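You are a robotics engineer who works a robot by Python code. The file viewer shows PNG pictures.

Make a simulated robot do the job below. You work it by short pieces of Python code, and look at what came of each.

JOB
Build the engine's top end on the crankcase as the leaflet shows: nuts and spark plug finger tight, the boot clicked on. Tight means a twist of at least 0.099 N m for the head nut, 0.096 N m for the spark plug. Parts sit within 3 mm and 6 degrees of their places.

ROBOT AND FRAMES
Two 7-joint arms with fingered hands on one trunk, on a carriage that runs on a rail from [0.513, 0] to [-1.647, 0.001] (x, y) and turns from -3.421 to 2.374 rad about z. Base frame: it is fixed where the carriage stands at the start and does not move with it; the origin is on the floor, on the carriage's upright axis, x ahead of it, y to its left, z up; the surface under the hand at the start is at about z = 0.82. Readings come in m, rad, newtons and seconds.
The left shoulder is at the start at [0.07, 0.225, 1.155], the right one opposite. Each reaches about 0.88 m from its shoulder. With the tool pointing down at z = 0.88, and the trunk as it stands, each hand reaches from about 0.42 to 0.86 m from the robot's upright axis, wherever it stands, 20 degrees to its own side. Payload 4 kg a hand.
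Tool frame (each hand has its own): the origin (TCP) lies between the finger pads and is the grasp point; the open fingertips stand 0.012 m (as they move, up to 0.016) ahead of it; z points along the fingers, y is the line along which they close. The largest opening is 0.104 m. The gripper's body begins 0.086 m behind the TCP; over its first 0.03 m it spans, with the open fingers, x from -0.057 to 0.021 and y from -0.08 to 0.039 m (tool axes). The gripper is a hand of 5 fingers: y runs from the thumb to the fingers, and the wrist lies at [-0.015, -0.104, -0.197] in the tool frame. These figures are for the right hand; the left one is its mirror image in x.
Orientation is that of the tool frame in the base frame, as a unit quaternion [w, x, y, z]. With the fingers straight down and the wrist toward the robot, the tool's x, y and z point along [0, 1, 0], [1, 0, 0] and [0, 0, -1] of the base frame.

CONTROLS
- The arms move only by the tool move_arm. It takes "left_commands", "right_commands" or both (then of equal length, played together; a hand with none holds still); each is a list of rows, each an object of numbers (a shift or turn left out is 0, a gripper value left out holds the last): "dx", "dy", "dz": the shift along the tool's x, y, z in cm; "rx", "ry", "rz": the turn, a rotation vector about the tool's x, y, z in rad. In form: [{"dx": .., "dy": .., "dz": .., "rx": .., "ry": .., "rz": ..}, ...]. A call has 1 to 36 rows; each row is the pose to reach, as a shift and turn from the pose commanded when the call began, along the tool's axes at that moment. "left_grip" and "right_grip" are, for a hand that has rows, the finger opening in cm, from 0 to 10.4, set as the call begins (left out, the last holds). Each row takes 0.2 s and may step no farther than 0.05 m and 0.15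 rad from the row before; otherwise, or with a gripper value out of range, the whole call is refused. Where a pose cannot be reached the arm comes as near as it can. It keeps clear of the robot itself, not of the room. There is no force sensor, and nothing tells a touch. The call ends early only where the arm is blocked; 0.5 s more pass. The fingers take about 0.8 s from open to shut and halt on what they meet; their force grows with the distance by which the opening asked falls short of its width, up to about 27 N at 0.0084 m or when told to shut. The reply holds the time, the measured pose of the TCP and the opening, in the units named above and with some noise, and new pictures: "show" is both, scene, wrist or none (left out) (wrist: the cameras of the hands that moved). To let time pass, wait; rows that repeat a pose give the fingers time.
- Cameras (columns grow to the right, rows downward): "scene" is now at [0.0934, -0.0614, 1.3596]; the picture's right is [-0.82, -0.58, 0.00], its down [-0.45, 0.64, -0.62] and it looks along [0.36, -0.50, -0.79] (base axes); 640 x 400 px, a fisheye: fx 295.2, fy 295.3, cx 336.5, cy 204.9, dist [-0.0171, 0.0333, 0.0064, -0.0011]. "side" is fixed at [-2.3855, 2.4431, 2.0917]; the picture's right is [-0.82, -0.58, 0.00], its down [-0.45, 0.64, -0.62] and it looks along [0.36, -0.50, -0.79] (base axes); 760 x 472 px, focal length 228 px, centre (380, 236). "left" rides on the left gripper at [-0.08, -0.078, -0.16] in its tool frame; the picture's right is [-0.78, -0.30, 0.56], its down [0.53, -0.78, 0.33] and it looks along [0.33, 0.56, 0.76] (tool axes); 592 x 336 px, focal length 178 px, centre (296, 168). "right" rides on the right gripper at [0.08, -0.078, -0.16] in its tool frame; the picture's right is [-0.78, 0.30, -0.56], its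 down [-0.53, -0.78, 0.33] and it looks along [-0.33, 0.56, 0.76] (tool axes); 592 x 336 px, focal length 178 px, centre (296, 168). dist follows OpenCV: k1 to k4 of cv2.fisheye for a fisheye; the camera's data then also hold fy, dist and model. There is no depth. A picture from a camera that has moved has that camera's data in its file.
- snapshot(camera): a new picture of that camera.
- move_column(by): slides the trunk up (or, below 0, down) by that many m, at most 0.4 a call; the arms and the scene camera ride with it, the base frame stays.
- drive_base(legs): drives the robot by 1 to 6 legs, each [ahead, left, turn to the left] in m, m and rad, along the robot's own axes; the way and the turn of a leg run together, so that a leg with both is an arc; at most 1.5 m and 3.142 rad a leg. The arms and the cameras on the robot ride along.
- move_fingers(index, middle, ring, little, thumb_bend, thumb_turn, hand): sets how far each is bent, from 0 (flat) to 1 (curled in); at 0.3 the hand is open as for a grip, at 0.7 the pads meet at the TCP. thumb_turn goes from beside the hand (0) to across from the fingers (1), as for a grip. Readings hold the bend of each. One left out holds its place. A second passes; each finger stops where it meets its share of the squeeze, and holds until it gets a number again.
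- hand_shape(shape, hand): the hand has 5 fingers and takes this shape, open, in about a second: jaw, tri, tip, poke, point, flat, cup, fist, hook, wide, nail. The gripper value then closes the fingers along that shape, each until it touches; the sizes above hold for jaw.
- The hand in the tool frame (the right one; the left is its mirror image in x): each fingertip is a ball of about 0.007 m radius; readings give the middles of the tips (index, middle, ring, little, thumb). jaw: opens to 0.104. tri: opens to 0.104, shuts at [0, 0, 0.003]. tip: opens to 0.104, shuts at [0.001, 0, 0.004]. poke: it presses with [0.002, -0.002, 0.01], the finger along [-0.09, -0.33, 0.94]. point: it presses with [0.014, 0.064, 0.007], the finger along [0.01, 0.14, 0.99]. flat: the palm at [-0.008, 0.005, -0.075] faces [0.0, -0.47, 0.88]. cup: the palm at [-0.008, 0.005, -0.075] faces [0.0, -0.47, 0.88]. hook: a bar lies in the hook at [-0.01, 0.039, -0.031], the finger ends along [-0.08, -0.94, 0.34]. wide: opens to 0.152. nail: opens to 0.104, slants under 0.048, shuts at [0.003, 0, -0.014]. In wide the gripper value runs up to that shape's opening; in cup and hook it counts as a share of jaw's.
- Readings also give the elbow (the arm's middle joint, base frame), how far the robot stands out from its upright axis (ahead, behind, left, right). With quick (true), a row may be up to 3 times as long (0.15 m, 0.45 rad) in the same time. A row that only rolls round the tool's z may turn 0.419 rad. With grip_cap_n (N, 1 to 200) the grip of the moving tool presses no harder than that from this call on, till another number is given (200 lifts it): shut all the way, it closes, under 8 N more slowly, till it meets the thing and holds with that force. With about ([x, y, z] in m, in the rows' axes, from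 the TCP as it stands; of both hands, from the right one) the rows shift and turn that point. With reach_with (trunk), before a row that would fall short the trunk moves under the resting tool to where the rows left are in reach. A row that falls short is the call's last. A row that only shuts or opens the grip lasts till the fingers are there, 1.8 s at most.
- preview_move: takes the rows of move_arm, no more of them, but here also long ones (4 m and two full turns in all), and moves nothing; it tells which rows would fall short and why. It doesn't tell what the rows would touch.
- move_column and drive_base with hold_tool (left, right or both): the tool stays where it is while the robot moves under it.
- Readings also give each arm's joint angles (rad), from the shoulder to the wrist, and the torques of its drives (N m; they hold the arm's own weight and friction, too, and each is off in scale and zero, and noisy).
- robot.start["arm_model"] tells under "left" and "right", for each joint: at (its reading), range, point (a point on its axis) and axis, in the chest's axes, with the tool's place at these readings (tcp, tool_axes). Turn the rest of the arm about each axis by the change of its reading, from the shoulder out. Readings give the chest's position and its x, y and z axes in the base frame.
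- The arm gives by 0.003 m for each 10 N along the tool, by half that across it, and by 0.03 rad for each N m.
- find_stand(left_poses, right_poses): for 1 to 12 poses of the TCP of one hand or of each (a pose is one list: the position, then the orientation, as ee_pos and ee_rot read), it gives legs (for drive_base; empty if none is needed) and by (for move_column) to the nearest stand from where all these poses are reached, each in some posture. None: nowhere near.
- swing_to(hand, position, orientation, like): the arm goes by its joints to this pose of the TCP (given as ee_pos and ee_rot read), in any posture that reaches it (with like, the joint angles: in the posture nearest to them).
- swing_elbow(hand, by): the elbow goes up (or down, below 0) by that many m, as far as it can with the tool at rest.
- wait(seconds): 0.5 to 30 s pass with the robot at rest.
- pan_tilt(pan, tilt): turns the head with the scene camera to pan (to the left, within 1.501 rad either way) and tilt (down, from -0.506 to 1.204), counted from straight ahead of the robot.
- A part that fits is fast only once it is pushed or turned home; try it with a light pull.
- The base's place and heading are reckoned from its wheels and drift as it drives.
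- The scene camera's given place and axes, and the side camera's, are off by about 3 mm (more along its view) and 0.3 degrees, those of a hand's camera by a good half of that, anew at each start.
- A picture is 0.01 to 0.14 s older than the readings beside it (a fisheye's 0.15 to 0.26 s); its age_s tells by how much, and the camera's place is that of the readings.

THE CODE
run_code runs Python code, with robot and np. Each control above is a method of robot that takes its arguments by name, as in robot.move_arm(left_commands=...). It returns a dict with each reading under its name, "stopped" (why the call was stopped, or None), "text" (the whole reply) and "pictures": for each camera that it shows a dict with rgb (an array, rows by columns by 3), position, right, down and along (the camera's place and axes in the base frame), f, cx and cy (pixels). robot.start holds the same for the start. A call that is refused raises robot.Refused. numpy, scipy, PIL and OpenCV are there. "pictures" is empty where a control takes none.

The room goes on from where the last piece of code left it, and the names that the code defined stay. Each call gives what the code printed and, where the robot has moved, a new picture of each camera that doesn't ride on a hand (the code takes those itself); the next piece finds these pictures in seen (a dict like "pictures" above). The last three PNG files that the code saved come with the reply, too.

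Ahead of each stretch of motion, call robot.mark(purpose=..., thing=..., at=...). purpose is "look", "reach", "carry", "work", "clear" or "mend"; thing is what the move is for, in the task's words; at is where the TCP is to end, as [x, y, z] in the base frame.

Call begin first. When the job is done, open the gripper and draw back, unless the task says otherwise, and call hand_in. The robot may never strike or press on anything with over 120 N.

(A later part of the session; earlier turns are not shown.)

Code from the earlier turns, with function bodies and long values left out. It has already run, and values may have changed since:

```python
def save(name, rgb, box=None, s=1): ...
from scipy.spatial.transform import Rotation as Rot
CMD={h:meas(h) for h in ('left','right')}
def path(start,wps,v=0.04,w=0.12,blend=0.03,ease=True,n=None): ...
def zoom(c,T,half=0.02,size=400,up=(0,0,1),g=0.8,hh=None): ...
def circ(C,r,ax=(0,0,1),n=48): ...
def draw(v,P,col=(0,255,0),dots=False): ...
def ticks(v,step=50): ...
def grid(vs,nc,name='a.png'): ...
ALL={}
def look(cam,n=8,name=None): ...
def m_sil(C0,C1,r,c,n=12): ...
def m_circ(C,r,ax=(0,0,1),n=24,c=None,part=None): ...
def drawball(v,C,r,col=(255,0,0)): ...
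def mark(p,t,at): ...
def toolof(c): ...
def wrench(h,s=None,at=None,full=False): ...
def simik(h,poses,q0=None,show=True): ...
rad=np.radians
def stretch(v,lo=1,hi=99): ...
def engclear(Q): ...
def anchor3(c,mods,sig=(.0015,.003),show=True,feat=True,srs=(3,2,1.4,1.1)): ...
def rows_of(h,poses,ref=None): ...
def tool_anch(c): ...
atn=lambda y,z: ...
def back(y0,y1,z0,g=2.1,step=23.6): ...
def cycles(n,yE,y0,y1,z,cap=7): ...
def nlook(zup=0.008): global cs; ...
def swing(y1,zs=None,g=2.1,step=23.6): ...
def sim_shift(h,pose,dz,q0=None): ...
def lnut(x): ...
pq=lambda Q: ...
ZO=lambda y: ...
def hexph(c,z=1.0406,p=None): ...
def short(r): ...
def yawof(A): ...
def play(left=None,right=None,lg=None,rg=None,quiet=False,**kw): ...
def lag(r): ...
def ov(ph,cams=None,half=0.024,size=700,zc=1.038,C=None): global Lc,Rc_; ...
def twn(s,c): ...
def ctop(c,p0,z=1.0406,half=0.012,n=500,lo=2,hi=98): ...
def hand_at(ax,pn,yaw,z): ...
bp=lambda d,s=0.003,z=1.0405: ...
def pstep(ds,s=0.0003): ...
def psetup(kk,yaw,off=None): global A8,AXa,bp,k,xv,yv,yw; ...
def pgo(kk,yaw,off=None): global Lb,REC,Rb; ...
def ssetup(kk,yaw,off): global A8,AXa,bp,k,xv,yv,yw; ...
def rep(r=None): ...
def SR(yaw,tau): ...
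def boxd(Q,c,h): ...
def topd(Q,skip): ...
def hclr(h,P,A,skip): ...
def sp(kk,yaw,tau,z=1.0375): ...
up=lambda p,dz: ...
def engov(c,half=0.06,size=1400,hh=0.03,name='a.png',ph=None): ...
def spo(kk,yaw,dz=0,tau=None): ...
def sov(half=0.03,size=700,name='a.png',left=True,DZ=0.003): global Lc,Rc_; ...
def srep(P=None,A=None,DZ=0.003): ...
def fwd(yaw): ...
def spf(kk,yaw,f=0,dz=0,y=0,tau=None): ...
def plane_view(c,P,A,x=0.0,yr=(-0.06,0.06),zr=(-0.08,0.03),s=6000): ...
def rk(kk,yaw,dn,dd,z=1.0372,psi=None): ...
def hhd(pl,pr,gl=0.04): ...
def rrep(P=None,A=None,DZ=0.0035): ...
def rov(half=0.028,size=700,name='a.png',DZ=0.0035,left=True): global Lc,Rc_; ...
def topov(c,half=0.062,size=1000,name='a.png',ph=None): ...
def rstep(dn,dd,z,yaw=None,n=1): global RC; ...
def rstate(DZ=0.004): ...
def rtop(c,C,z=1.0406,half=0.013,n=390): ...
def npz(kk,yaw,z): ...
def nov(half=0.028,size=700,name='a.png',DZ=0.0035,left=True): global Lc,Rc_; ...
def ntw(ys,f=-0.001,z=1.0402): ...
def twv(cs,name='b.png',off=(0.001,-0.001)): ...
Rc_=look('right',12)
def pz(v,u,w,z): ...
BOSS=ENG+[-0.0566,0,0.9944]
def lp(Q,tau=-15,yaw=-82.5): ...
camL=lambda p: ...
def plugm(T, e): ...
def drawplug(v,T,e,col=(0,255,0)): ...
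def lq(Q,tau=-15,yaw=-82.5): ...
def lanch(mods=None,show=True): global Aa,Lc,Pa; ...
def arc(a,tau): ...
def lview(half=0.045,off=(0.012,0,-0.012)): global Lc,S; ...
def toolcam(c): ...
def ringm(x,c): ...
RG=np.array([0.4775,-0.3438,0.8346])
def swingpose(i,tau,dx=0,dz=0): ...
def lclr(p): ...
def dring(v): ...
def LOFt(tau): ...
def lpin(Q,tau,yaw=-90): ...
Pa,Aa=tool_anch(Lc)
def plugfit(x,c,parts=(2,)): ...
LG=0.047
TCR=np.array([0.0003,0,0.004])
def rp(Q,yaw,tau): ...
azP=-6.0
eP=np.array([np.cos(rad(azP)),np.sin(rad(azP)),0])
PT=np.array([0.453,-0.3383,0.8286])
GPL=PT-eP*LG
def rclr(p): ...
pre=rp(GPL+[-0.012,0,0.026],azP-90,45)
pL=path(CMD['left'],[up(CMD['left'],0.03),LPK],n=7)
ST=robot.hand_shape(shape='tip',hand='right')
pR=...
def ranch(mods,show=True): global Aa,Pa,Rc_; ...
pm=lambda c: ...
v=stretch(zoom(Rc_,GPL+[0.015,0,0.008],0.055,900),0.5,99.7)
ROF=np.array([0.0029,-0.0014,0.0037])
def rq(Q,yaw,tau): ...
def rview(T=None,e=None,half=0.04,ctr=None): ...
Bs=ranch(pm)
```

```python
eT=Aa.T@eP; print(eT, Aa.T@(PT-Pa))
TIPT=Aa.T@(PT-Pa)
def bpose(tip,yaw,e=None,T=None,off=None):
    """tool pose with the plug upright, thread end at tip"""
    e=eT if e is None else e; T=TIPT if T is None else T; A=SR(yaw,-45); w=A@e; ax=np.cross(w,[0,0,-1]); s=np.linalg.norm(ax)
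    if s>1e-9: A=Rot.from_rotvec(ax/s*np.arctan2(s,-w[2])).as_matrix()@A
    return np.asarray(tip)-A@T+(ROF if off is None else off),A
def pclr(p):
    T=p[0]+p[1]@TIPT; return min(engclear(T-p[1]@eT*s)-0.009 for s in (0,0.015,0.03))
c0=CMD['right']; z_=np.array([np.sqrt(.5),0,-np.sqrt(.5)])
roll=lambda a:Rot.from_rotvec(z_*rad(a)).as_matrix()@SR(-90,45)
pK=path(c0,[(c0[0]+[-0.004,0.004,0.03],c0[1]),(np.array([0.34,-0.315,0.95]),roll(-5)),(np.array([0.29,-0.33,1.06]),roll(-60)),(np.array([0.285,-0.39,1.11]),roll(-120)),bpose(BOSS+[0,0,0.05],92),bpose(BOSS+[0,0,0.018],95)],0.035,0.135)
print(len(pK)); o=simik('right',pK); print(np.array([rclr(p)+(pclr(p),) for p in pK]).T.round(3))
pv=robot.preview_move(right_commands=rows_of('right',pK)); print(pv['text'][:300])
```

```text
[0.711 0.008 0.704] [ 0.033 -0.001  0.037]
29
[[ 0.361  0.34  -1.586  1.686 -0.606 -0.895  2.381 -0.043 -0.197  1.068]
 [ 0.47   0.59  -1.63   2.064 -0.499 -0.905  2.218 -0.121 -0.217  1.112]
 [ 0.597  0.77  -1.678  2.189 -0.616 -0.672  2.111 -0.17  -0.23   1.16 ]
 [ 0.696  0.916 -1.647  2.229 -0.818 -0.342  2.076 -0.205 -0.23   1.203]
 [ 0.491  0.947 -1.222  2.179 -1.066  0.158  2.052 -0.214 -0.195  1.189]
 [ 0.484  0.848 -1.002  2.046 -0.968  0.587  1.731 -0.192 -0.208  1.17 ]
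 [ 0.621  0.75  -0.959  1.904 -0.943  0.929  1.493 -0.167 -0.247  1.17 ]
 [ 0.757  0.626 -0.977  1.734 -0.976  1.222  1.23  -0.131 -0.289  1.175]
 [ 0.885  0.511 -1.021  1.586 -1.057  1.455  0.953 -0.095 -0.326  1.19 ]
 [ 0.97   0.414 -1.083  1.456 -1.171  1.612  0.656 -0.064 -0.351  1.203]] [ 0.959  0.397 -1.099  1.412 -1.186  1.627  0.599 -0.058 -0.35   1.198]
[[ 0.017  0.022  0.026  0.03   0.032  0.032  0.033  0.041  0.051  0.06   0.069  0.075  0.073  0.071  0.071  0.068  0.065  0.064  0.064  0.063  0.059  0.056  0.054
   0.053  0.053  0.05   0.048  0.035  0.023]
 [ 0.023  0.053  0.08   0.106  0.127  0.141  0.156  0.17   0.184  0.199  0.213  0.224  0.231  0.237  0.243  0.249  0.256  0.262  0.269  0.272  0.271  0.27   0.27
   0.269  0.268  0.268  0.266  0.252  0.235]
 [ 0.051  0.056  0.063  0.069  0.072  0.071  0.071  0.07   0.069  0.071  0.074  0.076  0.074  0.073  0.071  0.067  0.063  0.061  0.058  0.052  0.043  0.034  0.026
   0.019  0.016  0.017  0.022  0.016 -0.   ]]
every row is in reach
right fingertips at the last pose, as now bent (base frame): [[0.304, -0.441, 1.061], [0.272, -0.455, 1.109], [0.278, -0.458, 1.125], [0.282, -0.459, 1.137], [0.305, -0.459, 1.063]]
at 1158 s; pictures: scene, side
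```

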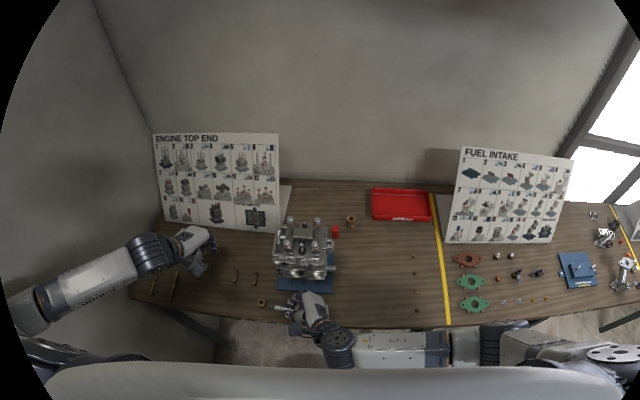

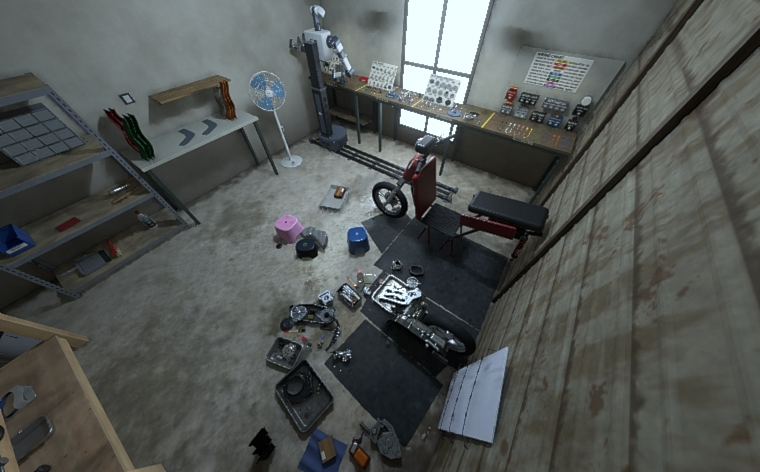

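```python
mark('carry','spark plug',bpose(BOSS,95)[0])
r=play(right=[(c0[0]+d,c0[1]) for d in ([0,0,0.004],[-0.001,0.001,0.012],[-0.003,0.002,0.024])])
def infit(c,T0=None,e0=None,show=True,name='a.png'):
    """plug in the tool frame: axis passes the pinch line; fit its direction, lateral and axial place"""
    tc=toolcam(c); tc['gray']=c['gray']; T0=TIPT if T0 is None else T0; e0=eT if e0 is None else e0
    a=np.cross(e0,[0,1,0]); a/=np.linalg.norm(a); b=np.cross(e0,a); G=T0-e0*LG
    def un(x):
        e=e0+a*x[0]+b*x[1]; e/=np.linalg.norm(e); return G+a*x[2]+b*x[3]+e*(LG+x[4]),e
    return tc,un
Rc_=look('right',14); tc=toolcam(Rc_)
v=stretch(zoom(tc,TIPT-eT*0.03,0.04,800,up=-eT),0.5,99.7); ticks(v,50); drawplug(v,TIPT,eT)
for t in np.array(ST['right_fingertips'])[[0,4]]: drawball(v,t,0.0065)
save('a.png',v['rgb']); print((np.array(ST['right_fingertips'])[[0,4]]*1000).round(1).tolist())
```

```text
t 1159.1 stopped: None
  right [ 0.402 -0.333  0.858] err [-1.4 -0.7 -2.4] [-0.1  0.5  0.2] gap 0.0 F [ 1.1 -0.8 -0.6] q [0.36, 0.35, -1.58, 1.7, -0.59, -0.9, 2.35]
[[1.3, 6.1, 5.3], [0.0, -5.8, 4.2]]
at 1159 s; pictures: scene, side, a.png
```

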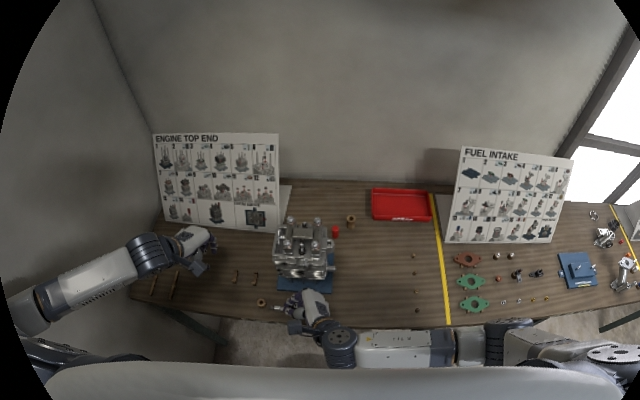

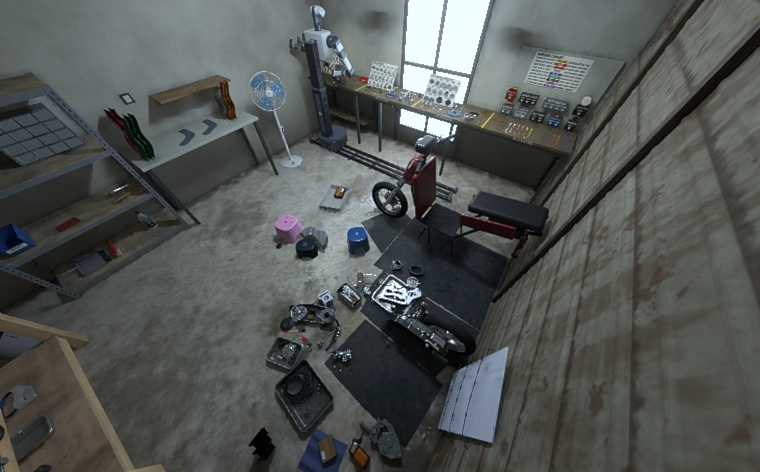

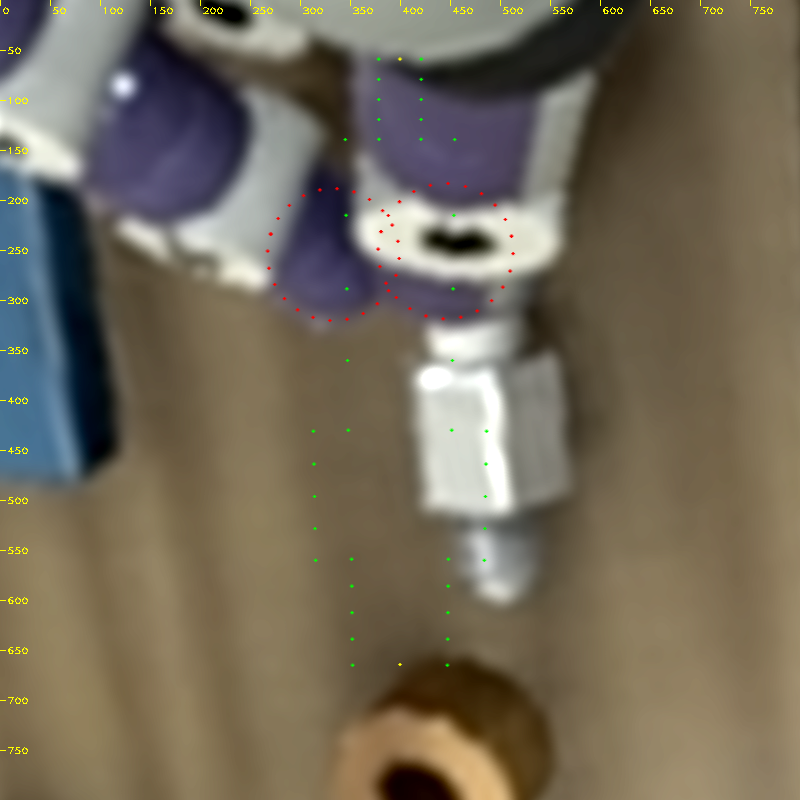

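```python
Rc_=look('right',14); anchor3(Rc_,[m_circ(RG,0.0113,n=30)]); Pa,Aa=tool_anch(Rc_); Bs=Pa+np.array(ST['right_fingertips'])[[0,4]]@Aa.T
print(((Pa-CMD['right'][0])*1000).round(1))
v=rview(half=0.05,ctr=GPL+[0.02,0,0.005])
for c in ALL.values():
    st=c.get('st') or {}
    if st.get('right_shape')=='tri' and c['cam']=='right' and st['right_finger_gap']<0.014: tt=st; 
print(tt['t'],tt['right_finger_gap'],(np.array(tt['right_fingertips'])*1000).round(1).tolist())
```

```text
anchor R1122 18 30 [-0.2 -0.2 -1.  -0.5 -1.6  3.1]
[-1.  -0.2 -6.3]
871.9 0.0 [[8.7, 2.8, 3.4], [-7.7, 2.8, 3.6], [-25.0, -5.9, -61.2], [-34.9, -7.2, -66.6], [0.2, -5.9, 3.6]]
at 1159 s; pictures: a.png
```

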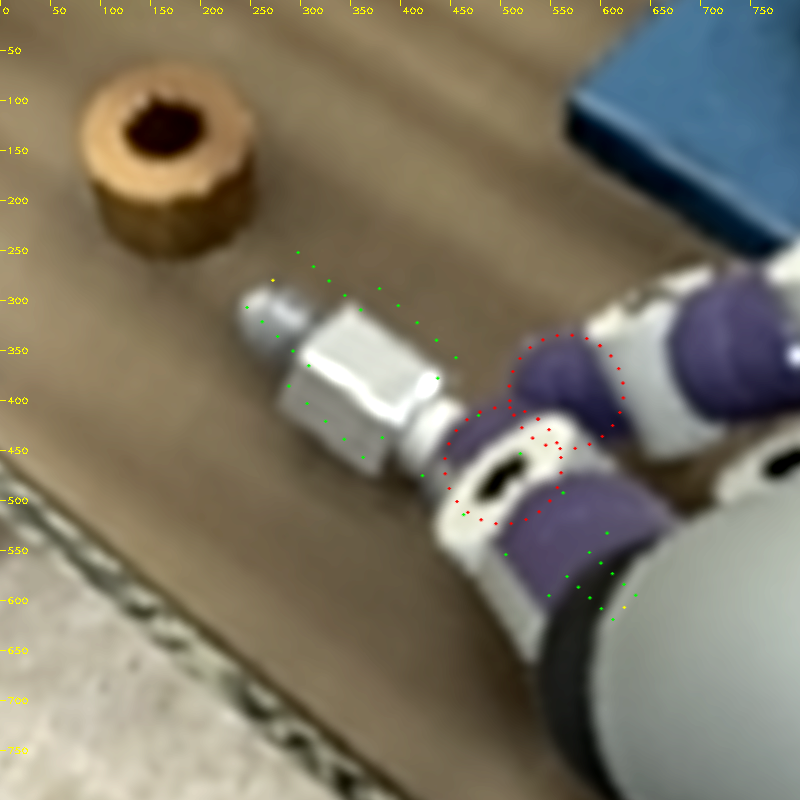

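```python
ROF=np.array([0.002,-0.0005,0.0052])
PT=PT+[0.0,0.003,0]; azP=-2.5; eP=np.array([np.cos(rad(azP)),np.sin(rad(azP)),0])
RHO=10; LG=0.0205
def hq(d,rho=None):
    A=Rot.from_rotvec(-eP*rad(RHO if rho is None else rho)).as_matrix()@SR(azP-90,45); return PT-eP*LG+np.asarray(d)-A@TCR+ROF,A
print(hq([0,0,0])[1].round(2))
mark('mend','spark plug',hq([0,0,0.002])[0])
r=play(right=path(CMD['right'],[hq([-0.004,0,0.018])],n=4),rg=2.7)
Rc_=look('right',14); anchor3(Rc_,[m_circ(RG,0.0113,n=30)]); Pa,Aa=tool_anch(Rc_); Bs=Pa+np.array(ST['right_fingertips'])[[0,4]]@Aa.T
print(((Pa-CMD['right'][0])*1000).round(1),((Bs-PT+eP*LG)*1000).round(1))
v=rview(half=0.045,ctr=PT-eP*0.026+[0,0,0.005])
```

```text
[[ 0.71 -0.04  0.7 ]
 [ 0.09 -0.98 -0.15]
 [ 0.7   0.17 -0.7 ]]
t 1160.6 stopped: None
  right [ 0.428 -0.333  0.853] err [ 0.6  1.6 -1.4] [-0.3  0.4  0.3] gap 0.0277 F [-1.2  0.7  1.1] q [0.35, 0.27, -1.62, 1.58, -0.83, -0.88, 2.42]
  anchor R1123 30 28 [ 0.8  1.7 -0.8  0.8 -1.   2.4]
[ 0.8  1.2 -4.9] [[ -2.2 -18.6  20.9]
 [ -1.5  23.   14.5]]
at 1161 s; pictures: scene, side, a.png
```

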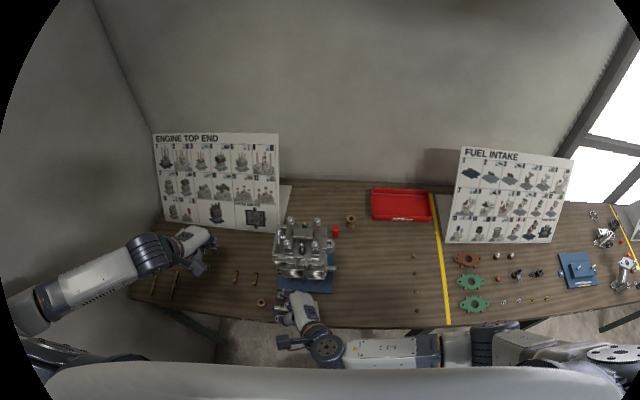

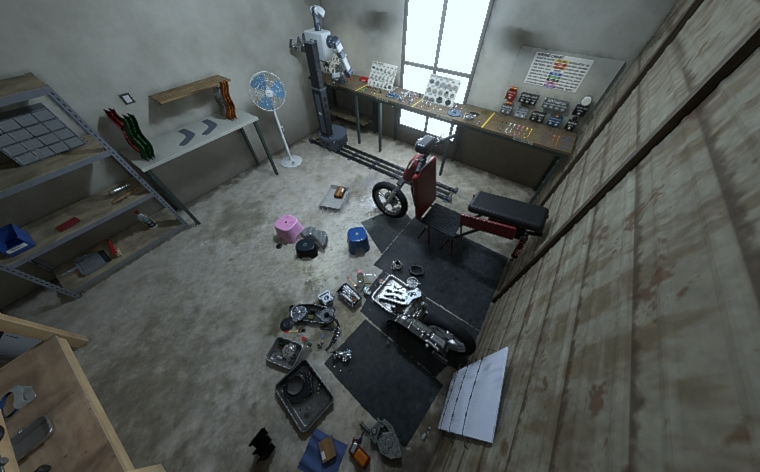

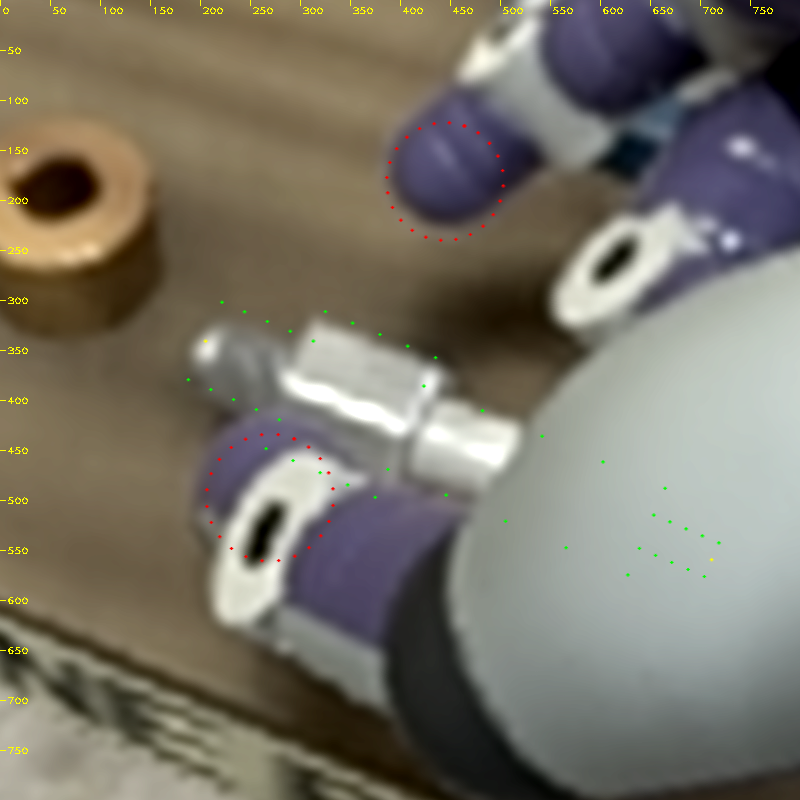

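```python
ROF=ROF+[-0.0012,-0.002,0]
r=play(right=[hq(d) for d in ([-0.002,0,0.010],[0,0,0.004],[0,0,0.002],[0,0,0.002])])
hm=lambda c:[m_circ(RG,0.0113,n=30)]
Bs=ranch(hm); print(((Bs-PT+eP*LG)*1000).round(1))
v1=rview(half=0.035,ctr=PT-eP*0.022+[0,0,0.003])
```

```text
t 1161.6 stopped: None
  right [ 0.43  -0.337  0.838] err [ 0.1 -0.2 -0.7] [-0.2  0.3  0.4] gap 0.0277 F [ 0.4 -0.5 -0. ] q [0.34, 0.25, -1.62, 1.51, -0.86, -0.85, 2.46]
  anchor R1124 29 30 [-1.5  0.9 -0.2 -1.2 -2.2  2.3]
[[  0.1 -21.4   5.3]
 [  0.8  20.2  -1.2]]
at 1162 s; pictures: scene, side, a.png
```

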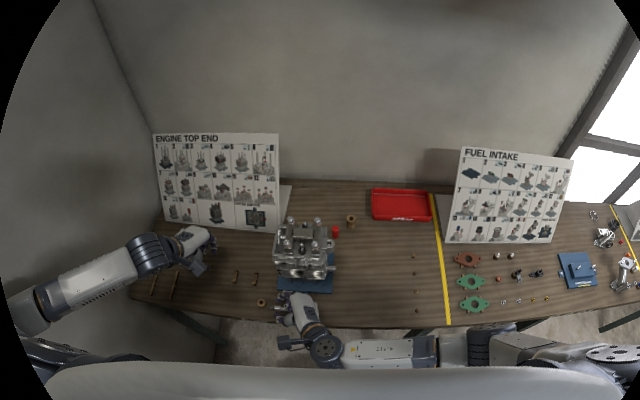

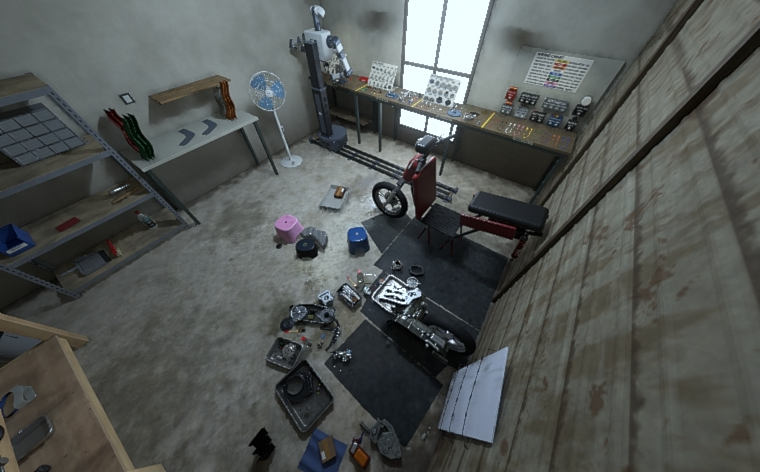

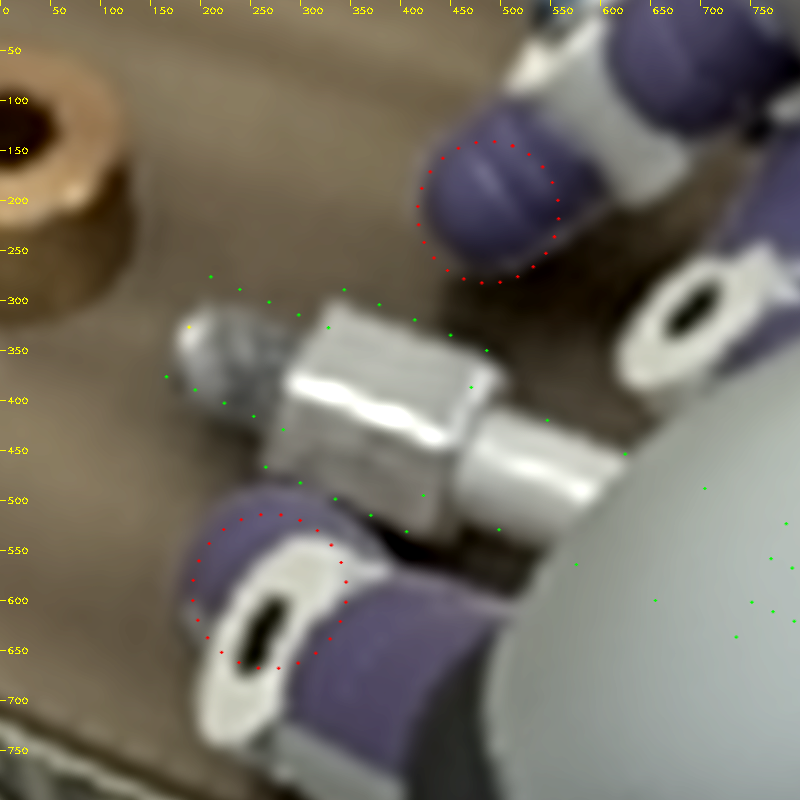

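```python
r=play(right=[hq([0,0,0.0012])],quiet=True)
r=play(right=[CMD['right']],rg=0,grip_cap_n=7)
Bs=ranch(hm); print(((Bs-PT+eP*LG)*1000).round(1),(np.array(ST['right_fingertips'])[[0,4]]*1000).round(1).tolist())
v1=rview(half=0.035,ctr=PT-eP*0.022+[0,0,0.003])
```

```text
t 1163.7 stopped: None
  right [ 0.43  -0.336  0.837] err [ 0.2  0.4 -0.8] [-0.2  0.3  0.4] gap 0.0094 F [-1.5  0.7  0.3] q [0.34, 0.25, -1.62, 1.51, -0.87, -0.84, 2.46]
  anchor R1125 29 30 [-1.4  0.6 -0.5 -1.8 -2.2  2.4]
[[  1.1 -12.7   4.4]
 [ -0.4  12.7  -0.4]] [[1.0, 10.6, 4.1], [-0.9, -15.1, 2.6]]
at 1164 s; pictures: scene, side, a.png
```

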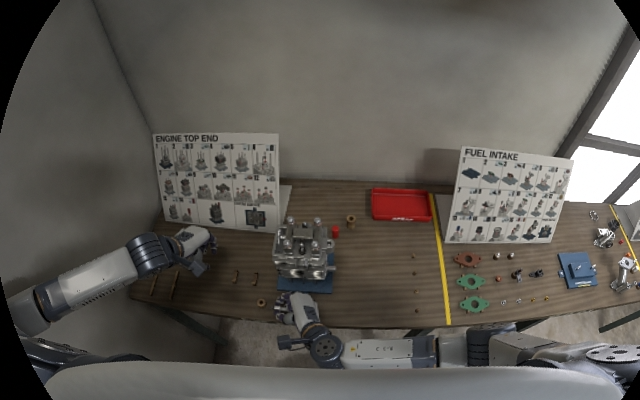

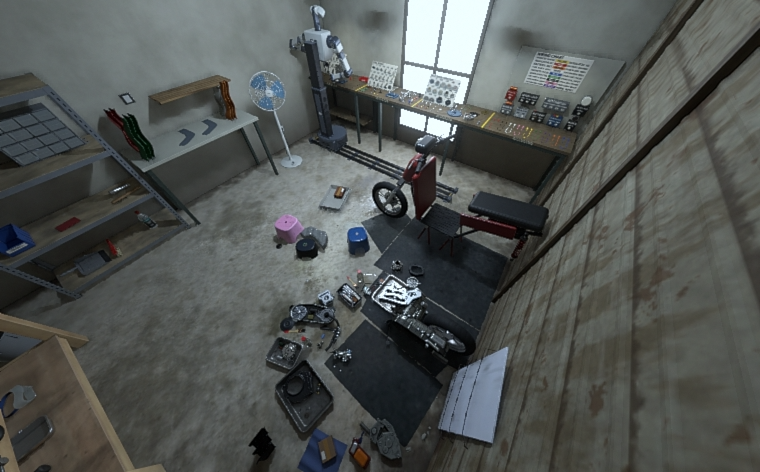

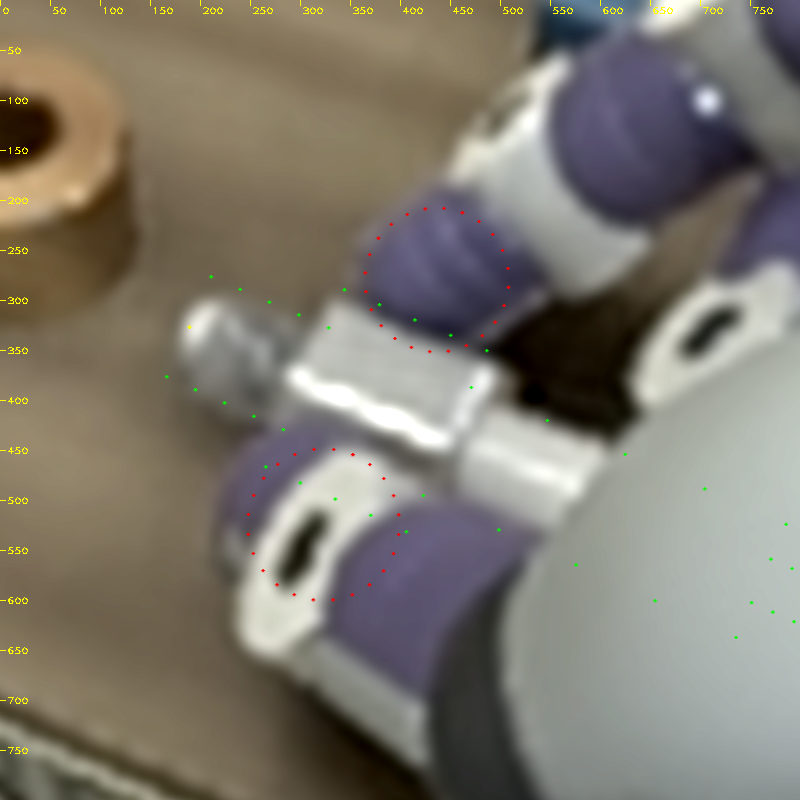

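```python
c0=CMD['right']; eT=Aa.T@eP; TIPT=Aa.T@(PT-Pa); print(eT,TIPT)
mark('carry','spark plug',bpose(BOSS,95)[0])
r=play(right=[(c0[0]+[0,0,d],c0[1]) for d in (0.003,0.008,0.015,0.018,0.018)])
def hview(name='a.png'):
    global Rc_,tc
    Rc_=look('right',14); tc=toolcam(Rc_)
    v=stretch(zoom(tc,TIPT-eT*0.022,0.035,800,up=-eT),0.5,99.7); ticks(v,50); drawplug(v,TIPT,eT)
    for t in np.array(ST['right_fingertips'])[[0,4]]: drawball(v,t,0.0065)
    if name: save(name,v['rgb'])
    print((np.array(ST['right_fingertips'])[[0,4]]*1000).round(1).tolist(),ST['right_finger_gap']); return v
v=hview()
```

```text
[0.708 0.01  0.706] [ 0.013 -0.002  0.019]
t 1165.1 stopped: None
  right [ 0.43  -0.338  0.853] err [-0.1 -1.6 -2.7] [-0.2  0.3  0.4] gap 0.0048 F [-1.   0.4  1. ] q [0.35, 0.26, -1.61, 1.57, -0.82, -0.87, 2.41]
[[1.0, 8.7, 4.1], [0.7, -12.7, 3.0]] 0.0048
at 1165 s; pictures: scene, side, a.png
```

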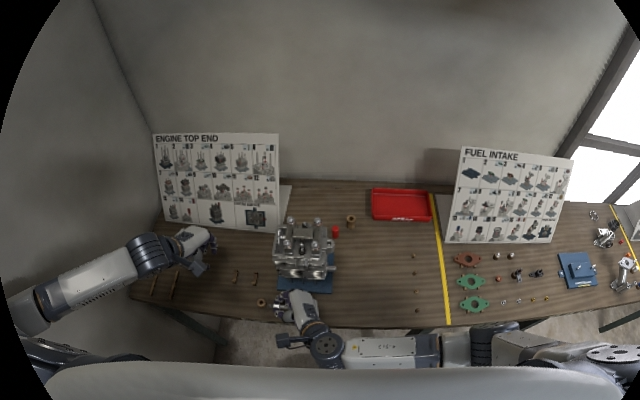

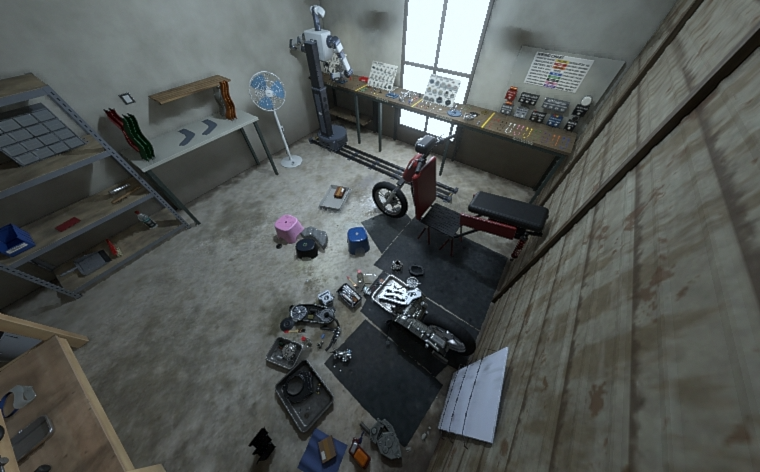

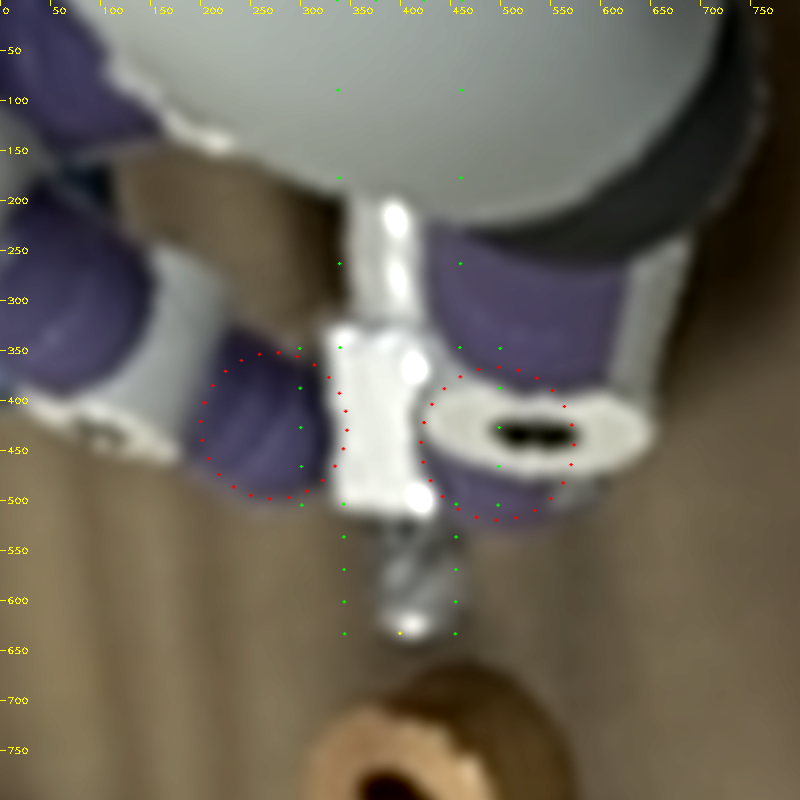

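```python
Lc=look('left',14); S=look('scene',12); P,A=toolof(Rc_)
vs=[]
for c in (Lc,S):
    v=stretch(zoom(c,[0.445,-0.338,0.845],0.055,700,up=(0,-1,0)),0.5,99.7); ticks(v,50); vs.append(v); dring(v)
grid(vs,2,'a.png'); print(Lc['position'])
TIPT=TIPT+np.array([-0.706,0,0.708])*0.003
pU=path(CMD['right'],[(CMD['right'][0]+[0.004,0,0.02],CMD['right'][1]),bpose(RG+[-0.01,0,0.022],20),bpose(RG+[0,0,0.012],20)],0.03,0.11)
print(len(pU)); o=simik('right',pU); print(np.array([rclr(p)+(pclr(p),(p[0]+p[1]@TIPT)[2]-0.8206,(p[0]+p[1]@(TIPT-eT*0.0644))[2]-0.8206,hhd(CMD['left'],p,0.005)) for p in pU]).T.round(3))
```

```text
[ 0.532 -0.316  1.113]
23
[[ 0.355  0.271 -1.604  1.628 -0.786 -0.899  2.36  -0.021 -0.196  1.063]
 [ 0.417  0.274 -1.657  1.652 -0.771 -0.898  2.219 -0.021 -0.214  1.07 ]
 [ 0.485  0.271 -1.721  1.653 -0.765 -0.88   2.077 -0.019 -0.234  1.079]
 [ 0.556  0.262 -1.786  1.656 -0.748 -0.862  1.93  -0.016 -0.253  1.09 ]
 [ 0.631  0.246 -1.854  1.66  -0.718 -0.844  1.779 -0.01  -0.274  1.102]
 [ 0.709  0.222 -1.925  1.663 -0.677 -0.83   1.627 -0.002 -0.294  1.116]
 [ 0.79   0.188 -1.998  1.667 -0.624 -0.819  1.474  0.01  -0.314  1.132]
 [ 0.873  0.145 -2.074  1.669 -0.562 -0.812  1.324  0.025 -0.333  1.15 ]
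 [ 0.957  0.09  -2.151  1.671 -0.491 -0.808  1.178  0.043 -0.35   1.17 ]
 [ 1.04   0.025 -2.229  1.671 -0.415 -0.807  1.038  0.065 -0.365  1.192]
 [ 1.121 -0.052 -2.306  1.668 -0.333 -0.806  0.904  0.091 -0.376  1.216]
 [ 1.133 -0.122 -2.346  1.609 -0.296 -0.786  0.844  0.113 -0.374  1.22 ]] [ 1.133 -0.122 -2.346  1.609 -0.296 -0.786  0.844  0.113 -0.374  1.22 ]
[[0.016 0.016 0.017 0.019 0.022 0.02  0.019 0.018 0.017 0.018 0.018 0.02  0.022 0.025 0.029 0.035 0.042 0.048 0.05  0.05  0.05  0.051 0.056]
 [0.036 0.042 0.043 0.043 0.042 0.042 0.042 0.042 0.043 0.043 0.043 0.044 0.045 0.045 0.046 0.047 0.048 0.049 0.051 0.052 0.053 0.051 0.044]
 [0.051 0.05  0.049 0.048 0.047 0.046 0.045 0.044 0.044 0.043 0.043 0.043 0.043 0.043 0.044 0.045 0.046 0.047 0.048 0.05  0.051 0.055 0.06 ]
 [0.04  0.046 0.046 0.045 0.044 0.043 0.042 0.041 0.041 0.04  0.039 0.039 0.039 0.038 0.038 0.038 0.038 0.039 0.039 0.04  0.04  0.038 0.031]
 [0.04  0.048 0.052 0.055 0.058 0.062 0.065 0.069 0.072 0.076 0.079 0.082 0.086 0.089 0.092 0.095 0.097 0.099 0.101 0.103 0.104 0.103 0.096]
 [0.15  0.148 0.15  0.154 0.153 0.148 0.143 0.138 0.134 0.13  0.127 0.124 0.122 0.121 0.12  0.119 0.119 0.118 0.114 0.112 0.111 0.11  0.106]]
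at 1165 s; pictures: a.png
```

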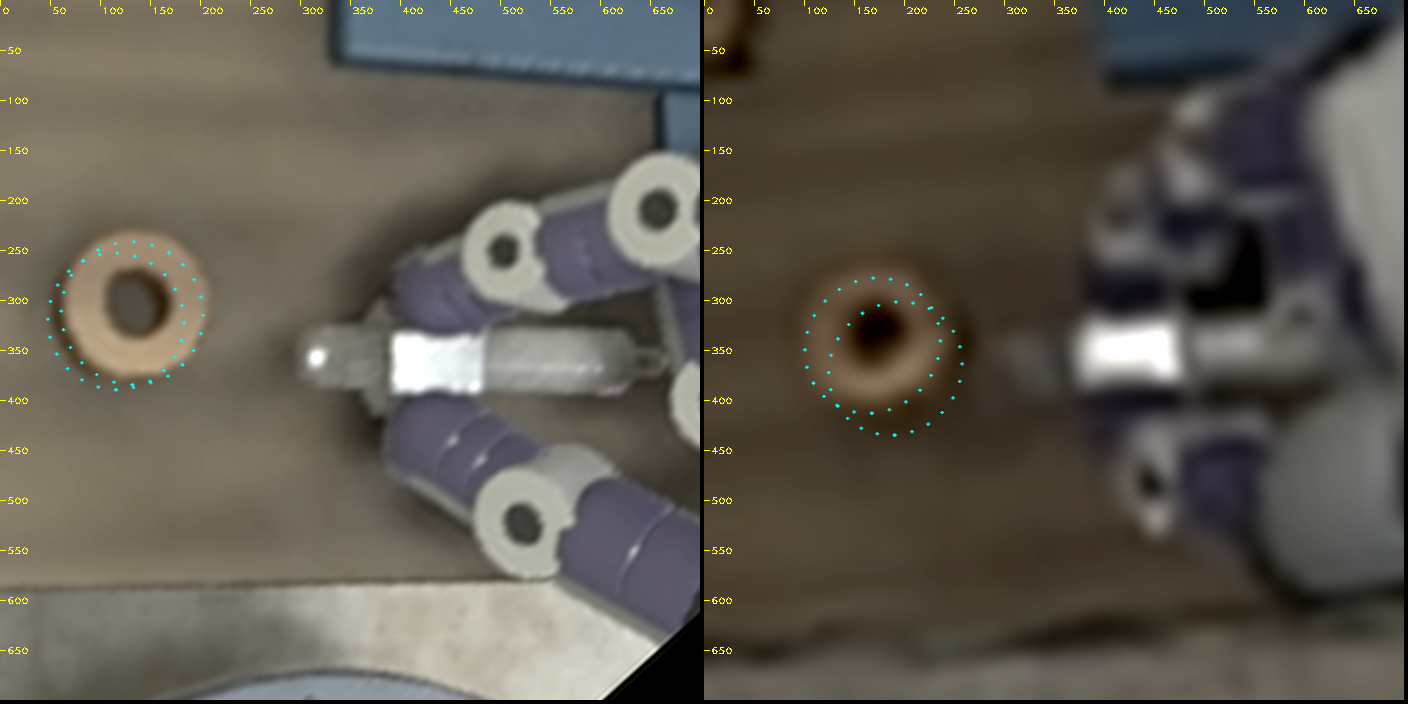

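```python
pU=path(CMD['right'],[(CMD['right'][0]+[0.003,-0.003,0.014],CMD['right'][1]),bpose(RG+[-0.012,-0.002,0.018],20),bpose(RG+[0,0,0.012],20)],0.03,0.11)
mark('carry','spark plug',bpose(RG-[0,0,0.01],20)[0])
r=play(right=pU+[pU[-1]])
def twoview(ctr,half=0.045,T=None,e=None,name='a.png',anch=lambda c:[m_circ(RG,0.0113,n=30)]):
    global Rc_,Lc,Pa,Aa
    Rc_=look('right',14); anchor3(Rc_,anch(Rc_)); Pa,Aa=tool_anch(Rc_); Lc=look('left',14); anchor3(Lc,anch(Lc)); vs=[]
    for c in (Rc_,Lc):
        v=stretch(zoom(c,ctr,half,700),0.5,99.7); ticks(v,50); vs.append(v); dring(v); drawplug(v,Pa+Aa@TIPT,Aa@eT)
    print(ST['t'],(np.array(ST['right_fingertips'])[[0,4]]*1000).round(1).tolist(),ST['right_finger_gap'],((Pa-CMD['right'][0])*1000).round(1))
    if name: grid(vs,2,name)
    return vs
vs=twoview(RG+[0,0,0.03])
```

```text
t 1170.4 stopped: None
  right [ 0.479 -0.338  0.873] err [ 0.9  0.9 -1.6] [-0.3  0.4  0.4] gap 0.0038 F [ 0.1 -0.1 -0.2] q [0.89, 0.05, -2.05, 1.6, -0.25, -0.69, 0.39]
  anchor R1129 20 30 [-1.3  2.7 -3.7 -3.8 -2.   4. ]
  anchor L1130 48 23 [-2.3  1.3 -2.9 -3.7 -4.2  5.6]
1170.4 [[0.8, 7.1, 5.7], [0.7, -12.7, 3.0]] 0.0038 [ 2.  -0.6 -3. ]
at 1170 s; pictures: scene, side, a.png
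```

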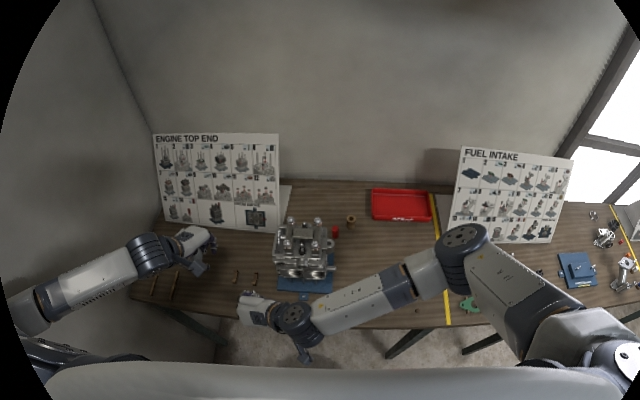

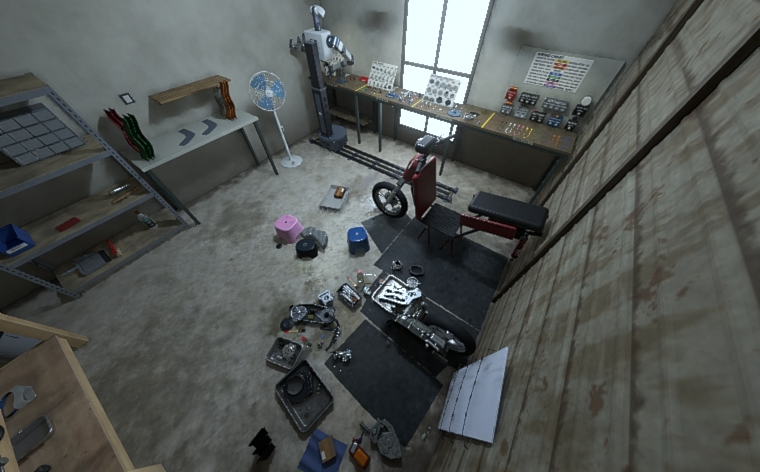

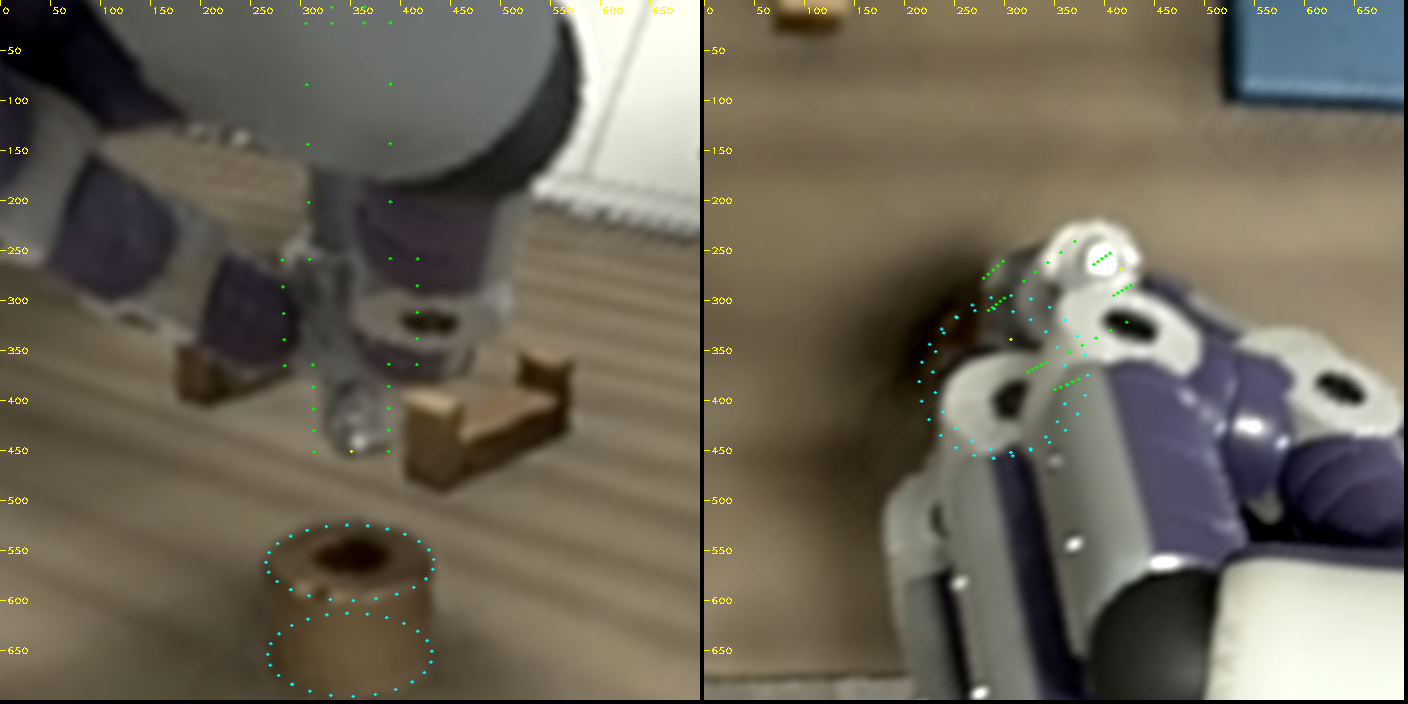

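```python
T0=Pa+Aa@TIPT; e0=Aa@eT
va=stretch(zoom(Rc_,T0+[0,0,0.008],0.028,700),0.5,99); ticks(va,50); drawplug(va,T0,e0); dring(va)
vb=stretch(zoom(Lc,T0+[0,0,0.04],0.022,700,up=(0,-1,0)),0.5,97); ticks(vb,50)
for s,r_ in ((0.0124,0.0092),(0.028,0.0092),(0.0567,0.0052),(0.0644,0.002)): draw(vb,circ(T0-e0*s,r_,e0,24),(0,255,0) if r_<0.009 else (255,0,0),True)
grid([va,vb],2,'a.png'); print(T0-RG,e0,va['right'],vb['right'],vb['down'])
```

```text
[ 0.003 -0.003  0.014] [-0.006 -0.005 -1.   ] [-0.734 -0.679  0.   ] [-0.976  0.     0.216] [-0.031  0.99  -0.138]
at 1170 s; pictures: a.png
```

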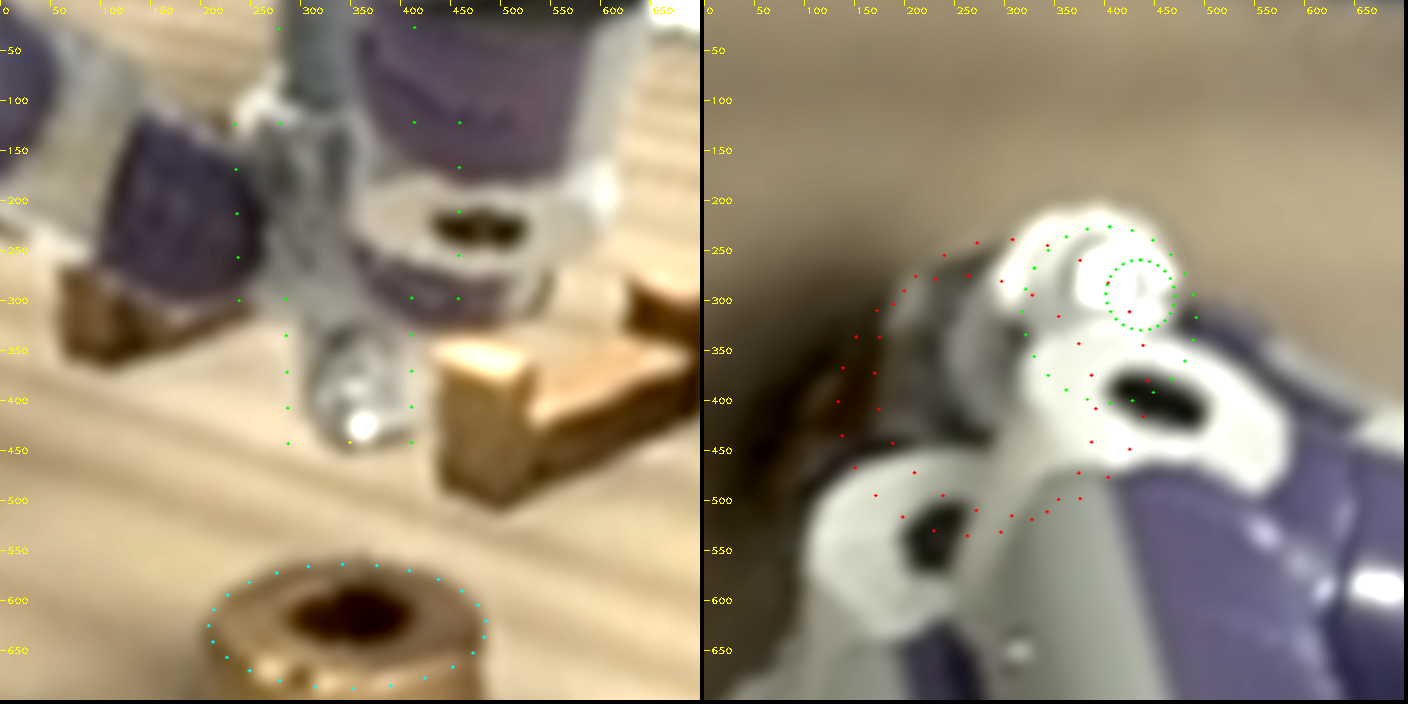

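```python
Tn=T0+[-0.0016,0.0003,0]; en=e0+[-0.045,0.018,0]; en/=np.linalg.norm(en)
TIPT=Aa.T@(Tn-Pa); eT=Aa.T@en; ROF=CMD['right'][0]-Pa; dR=CMD['right'][1]@Aa.T; print(ROF)
RT=RG+[0.0003,-0.0004,0]
r=play(right=[bpose(RT+[0,0,z],20) for z in (0.010,0.005,0.002,0.002)])
def ringview(name='a.png'):
    global va,vb,T0,e0
    twoview(RG,name=None); T0=Pa+Aa@TIPT; e0=Aa@eT
    va=stretch(zoom(Rc_,RG+[0,0,0.008],0.028,700),0.5,99); ticks(va,50); drawplug(va,T0,e0); dring(va); draw(va,circ(RG,0.0056,np.array([0,0,1.]),16),(255,0,0),True)
    vb=stretch(zoom(Lc,RG+[0,0,0.035],0.022,700,up=(0,-1,0)),0.5,97); ticks(vb,50); dring(vb)
    for s,r_ in ((0.028,0.0092),(0.0567,0.0052),(0.0644,0.002)): draw(vb,circ(T0-e0*s,r_,e0,24),(0,255,0) if r_<0.009 else (255,0,0),True)
    grid([va,vb],2,name); print(((T0-RG)*1000).round(1),e0,wrench('right').round(1))
ringview()
```

```text
[-0.002  0.001  0.003]
t 1171.6 stopped: None
  right [ 0.475 -0.335  0.86 ] err [-1.   0.5 -1.7] [-0.2  0.5  0.6] gap 0.0038 F [ 0.9 -0.5 -0.6] q [0.82, 0.08, -2.03, 1.56, -0.39, -0.64, 0.44]
  anchor R1131 16 18 [ 1.5 -0.9  0.4  5.2 -0.4  2.2]
  anchor L1132 48 26 [ 0.5  3.  -2.3 -2.8 -3.  -1.8]
1171.6 [[0.8, 7.1, 5.7], [0.7, -12.7, 3.0]] 0.0038 [ 2.3 -4.1  0.2]
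[ 0.5 -3.8  5.2] [-0.007  0.005 -1.   ] [ 0.9 -0.5 -0.6]
at 1172 s; pictures: scene, side, a.png
```

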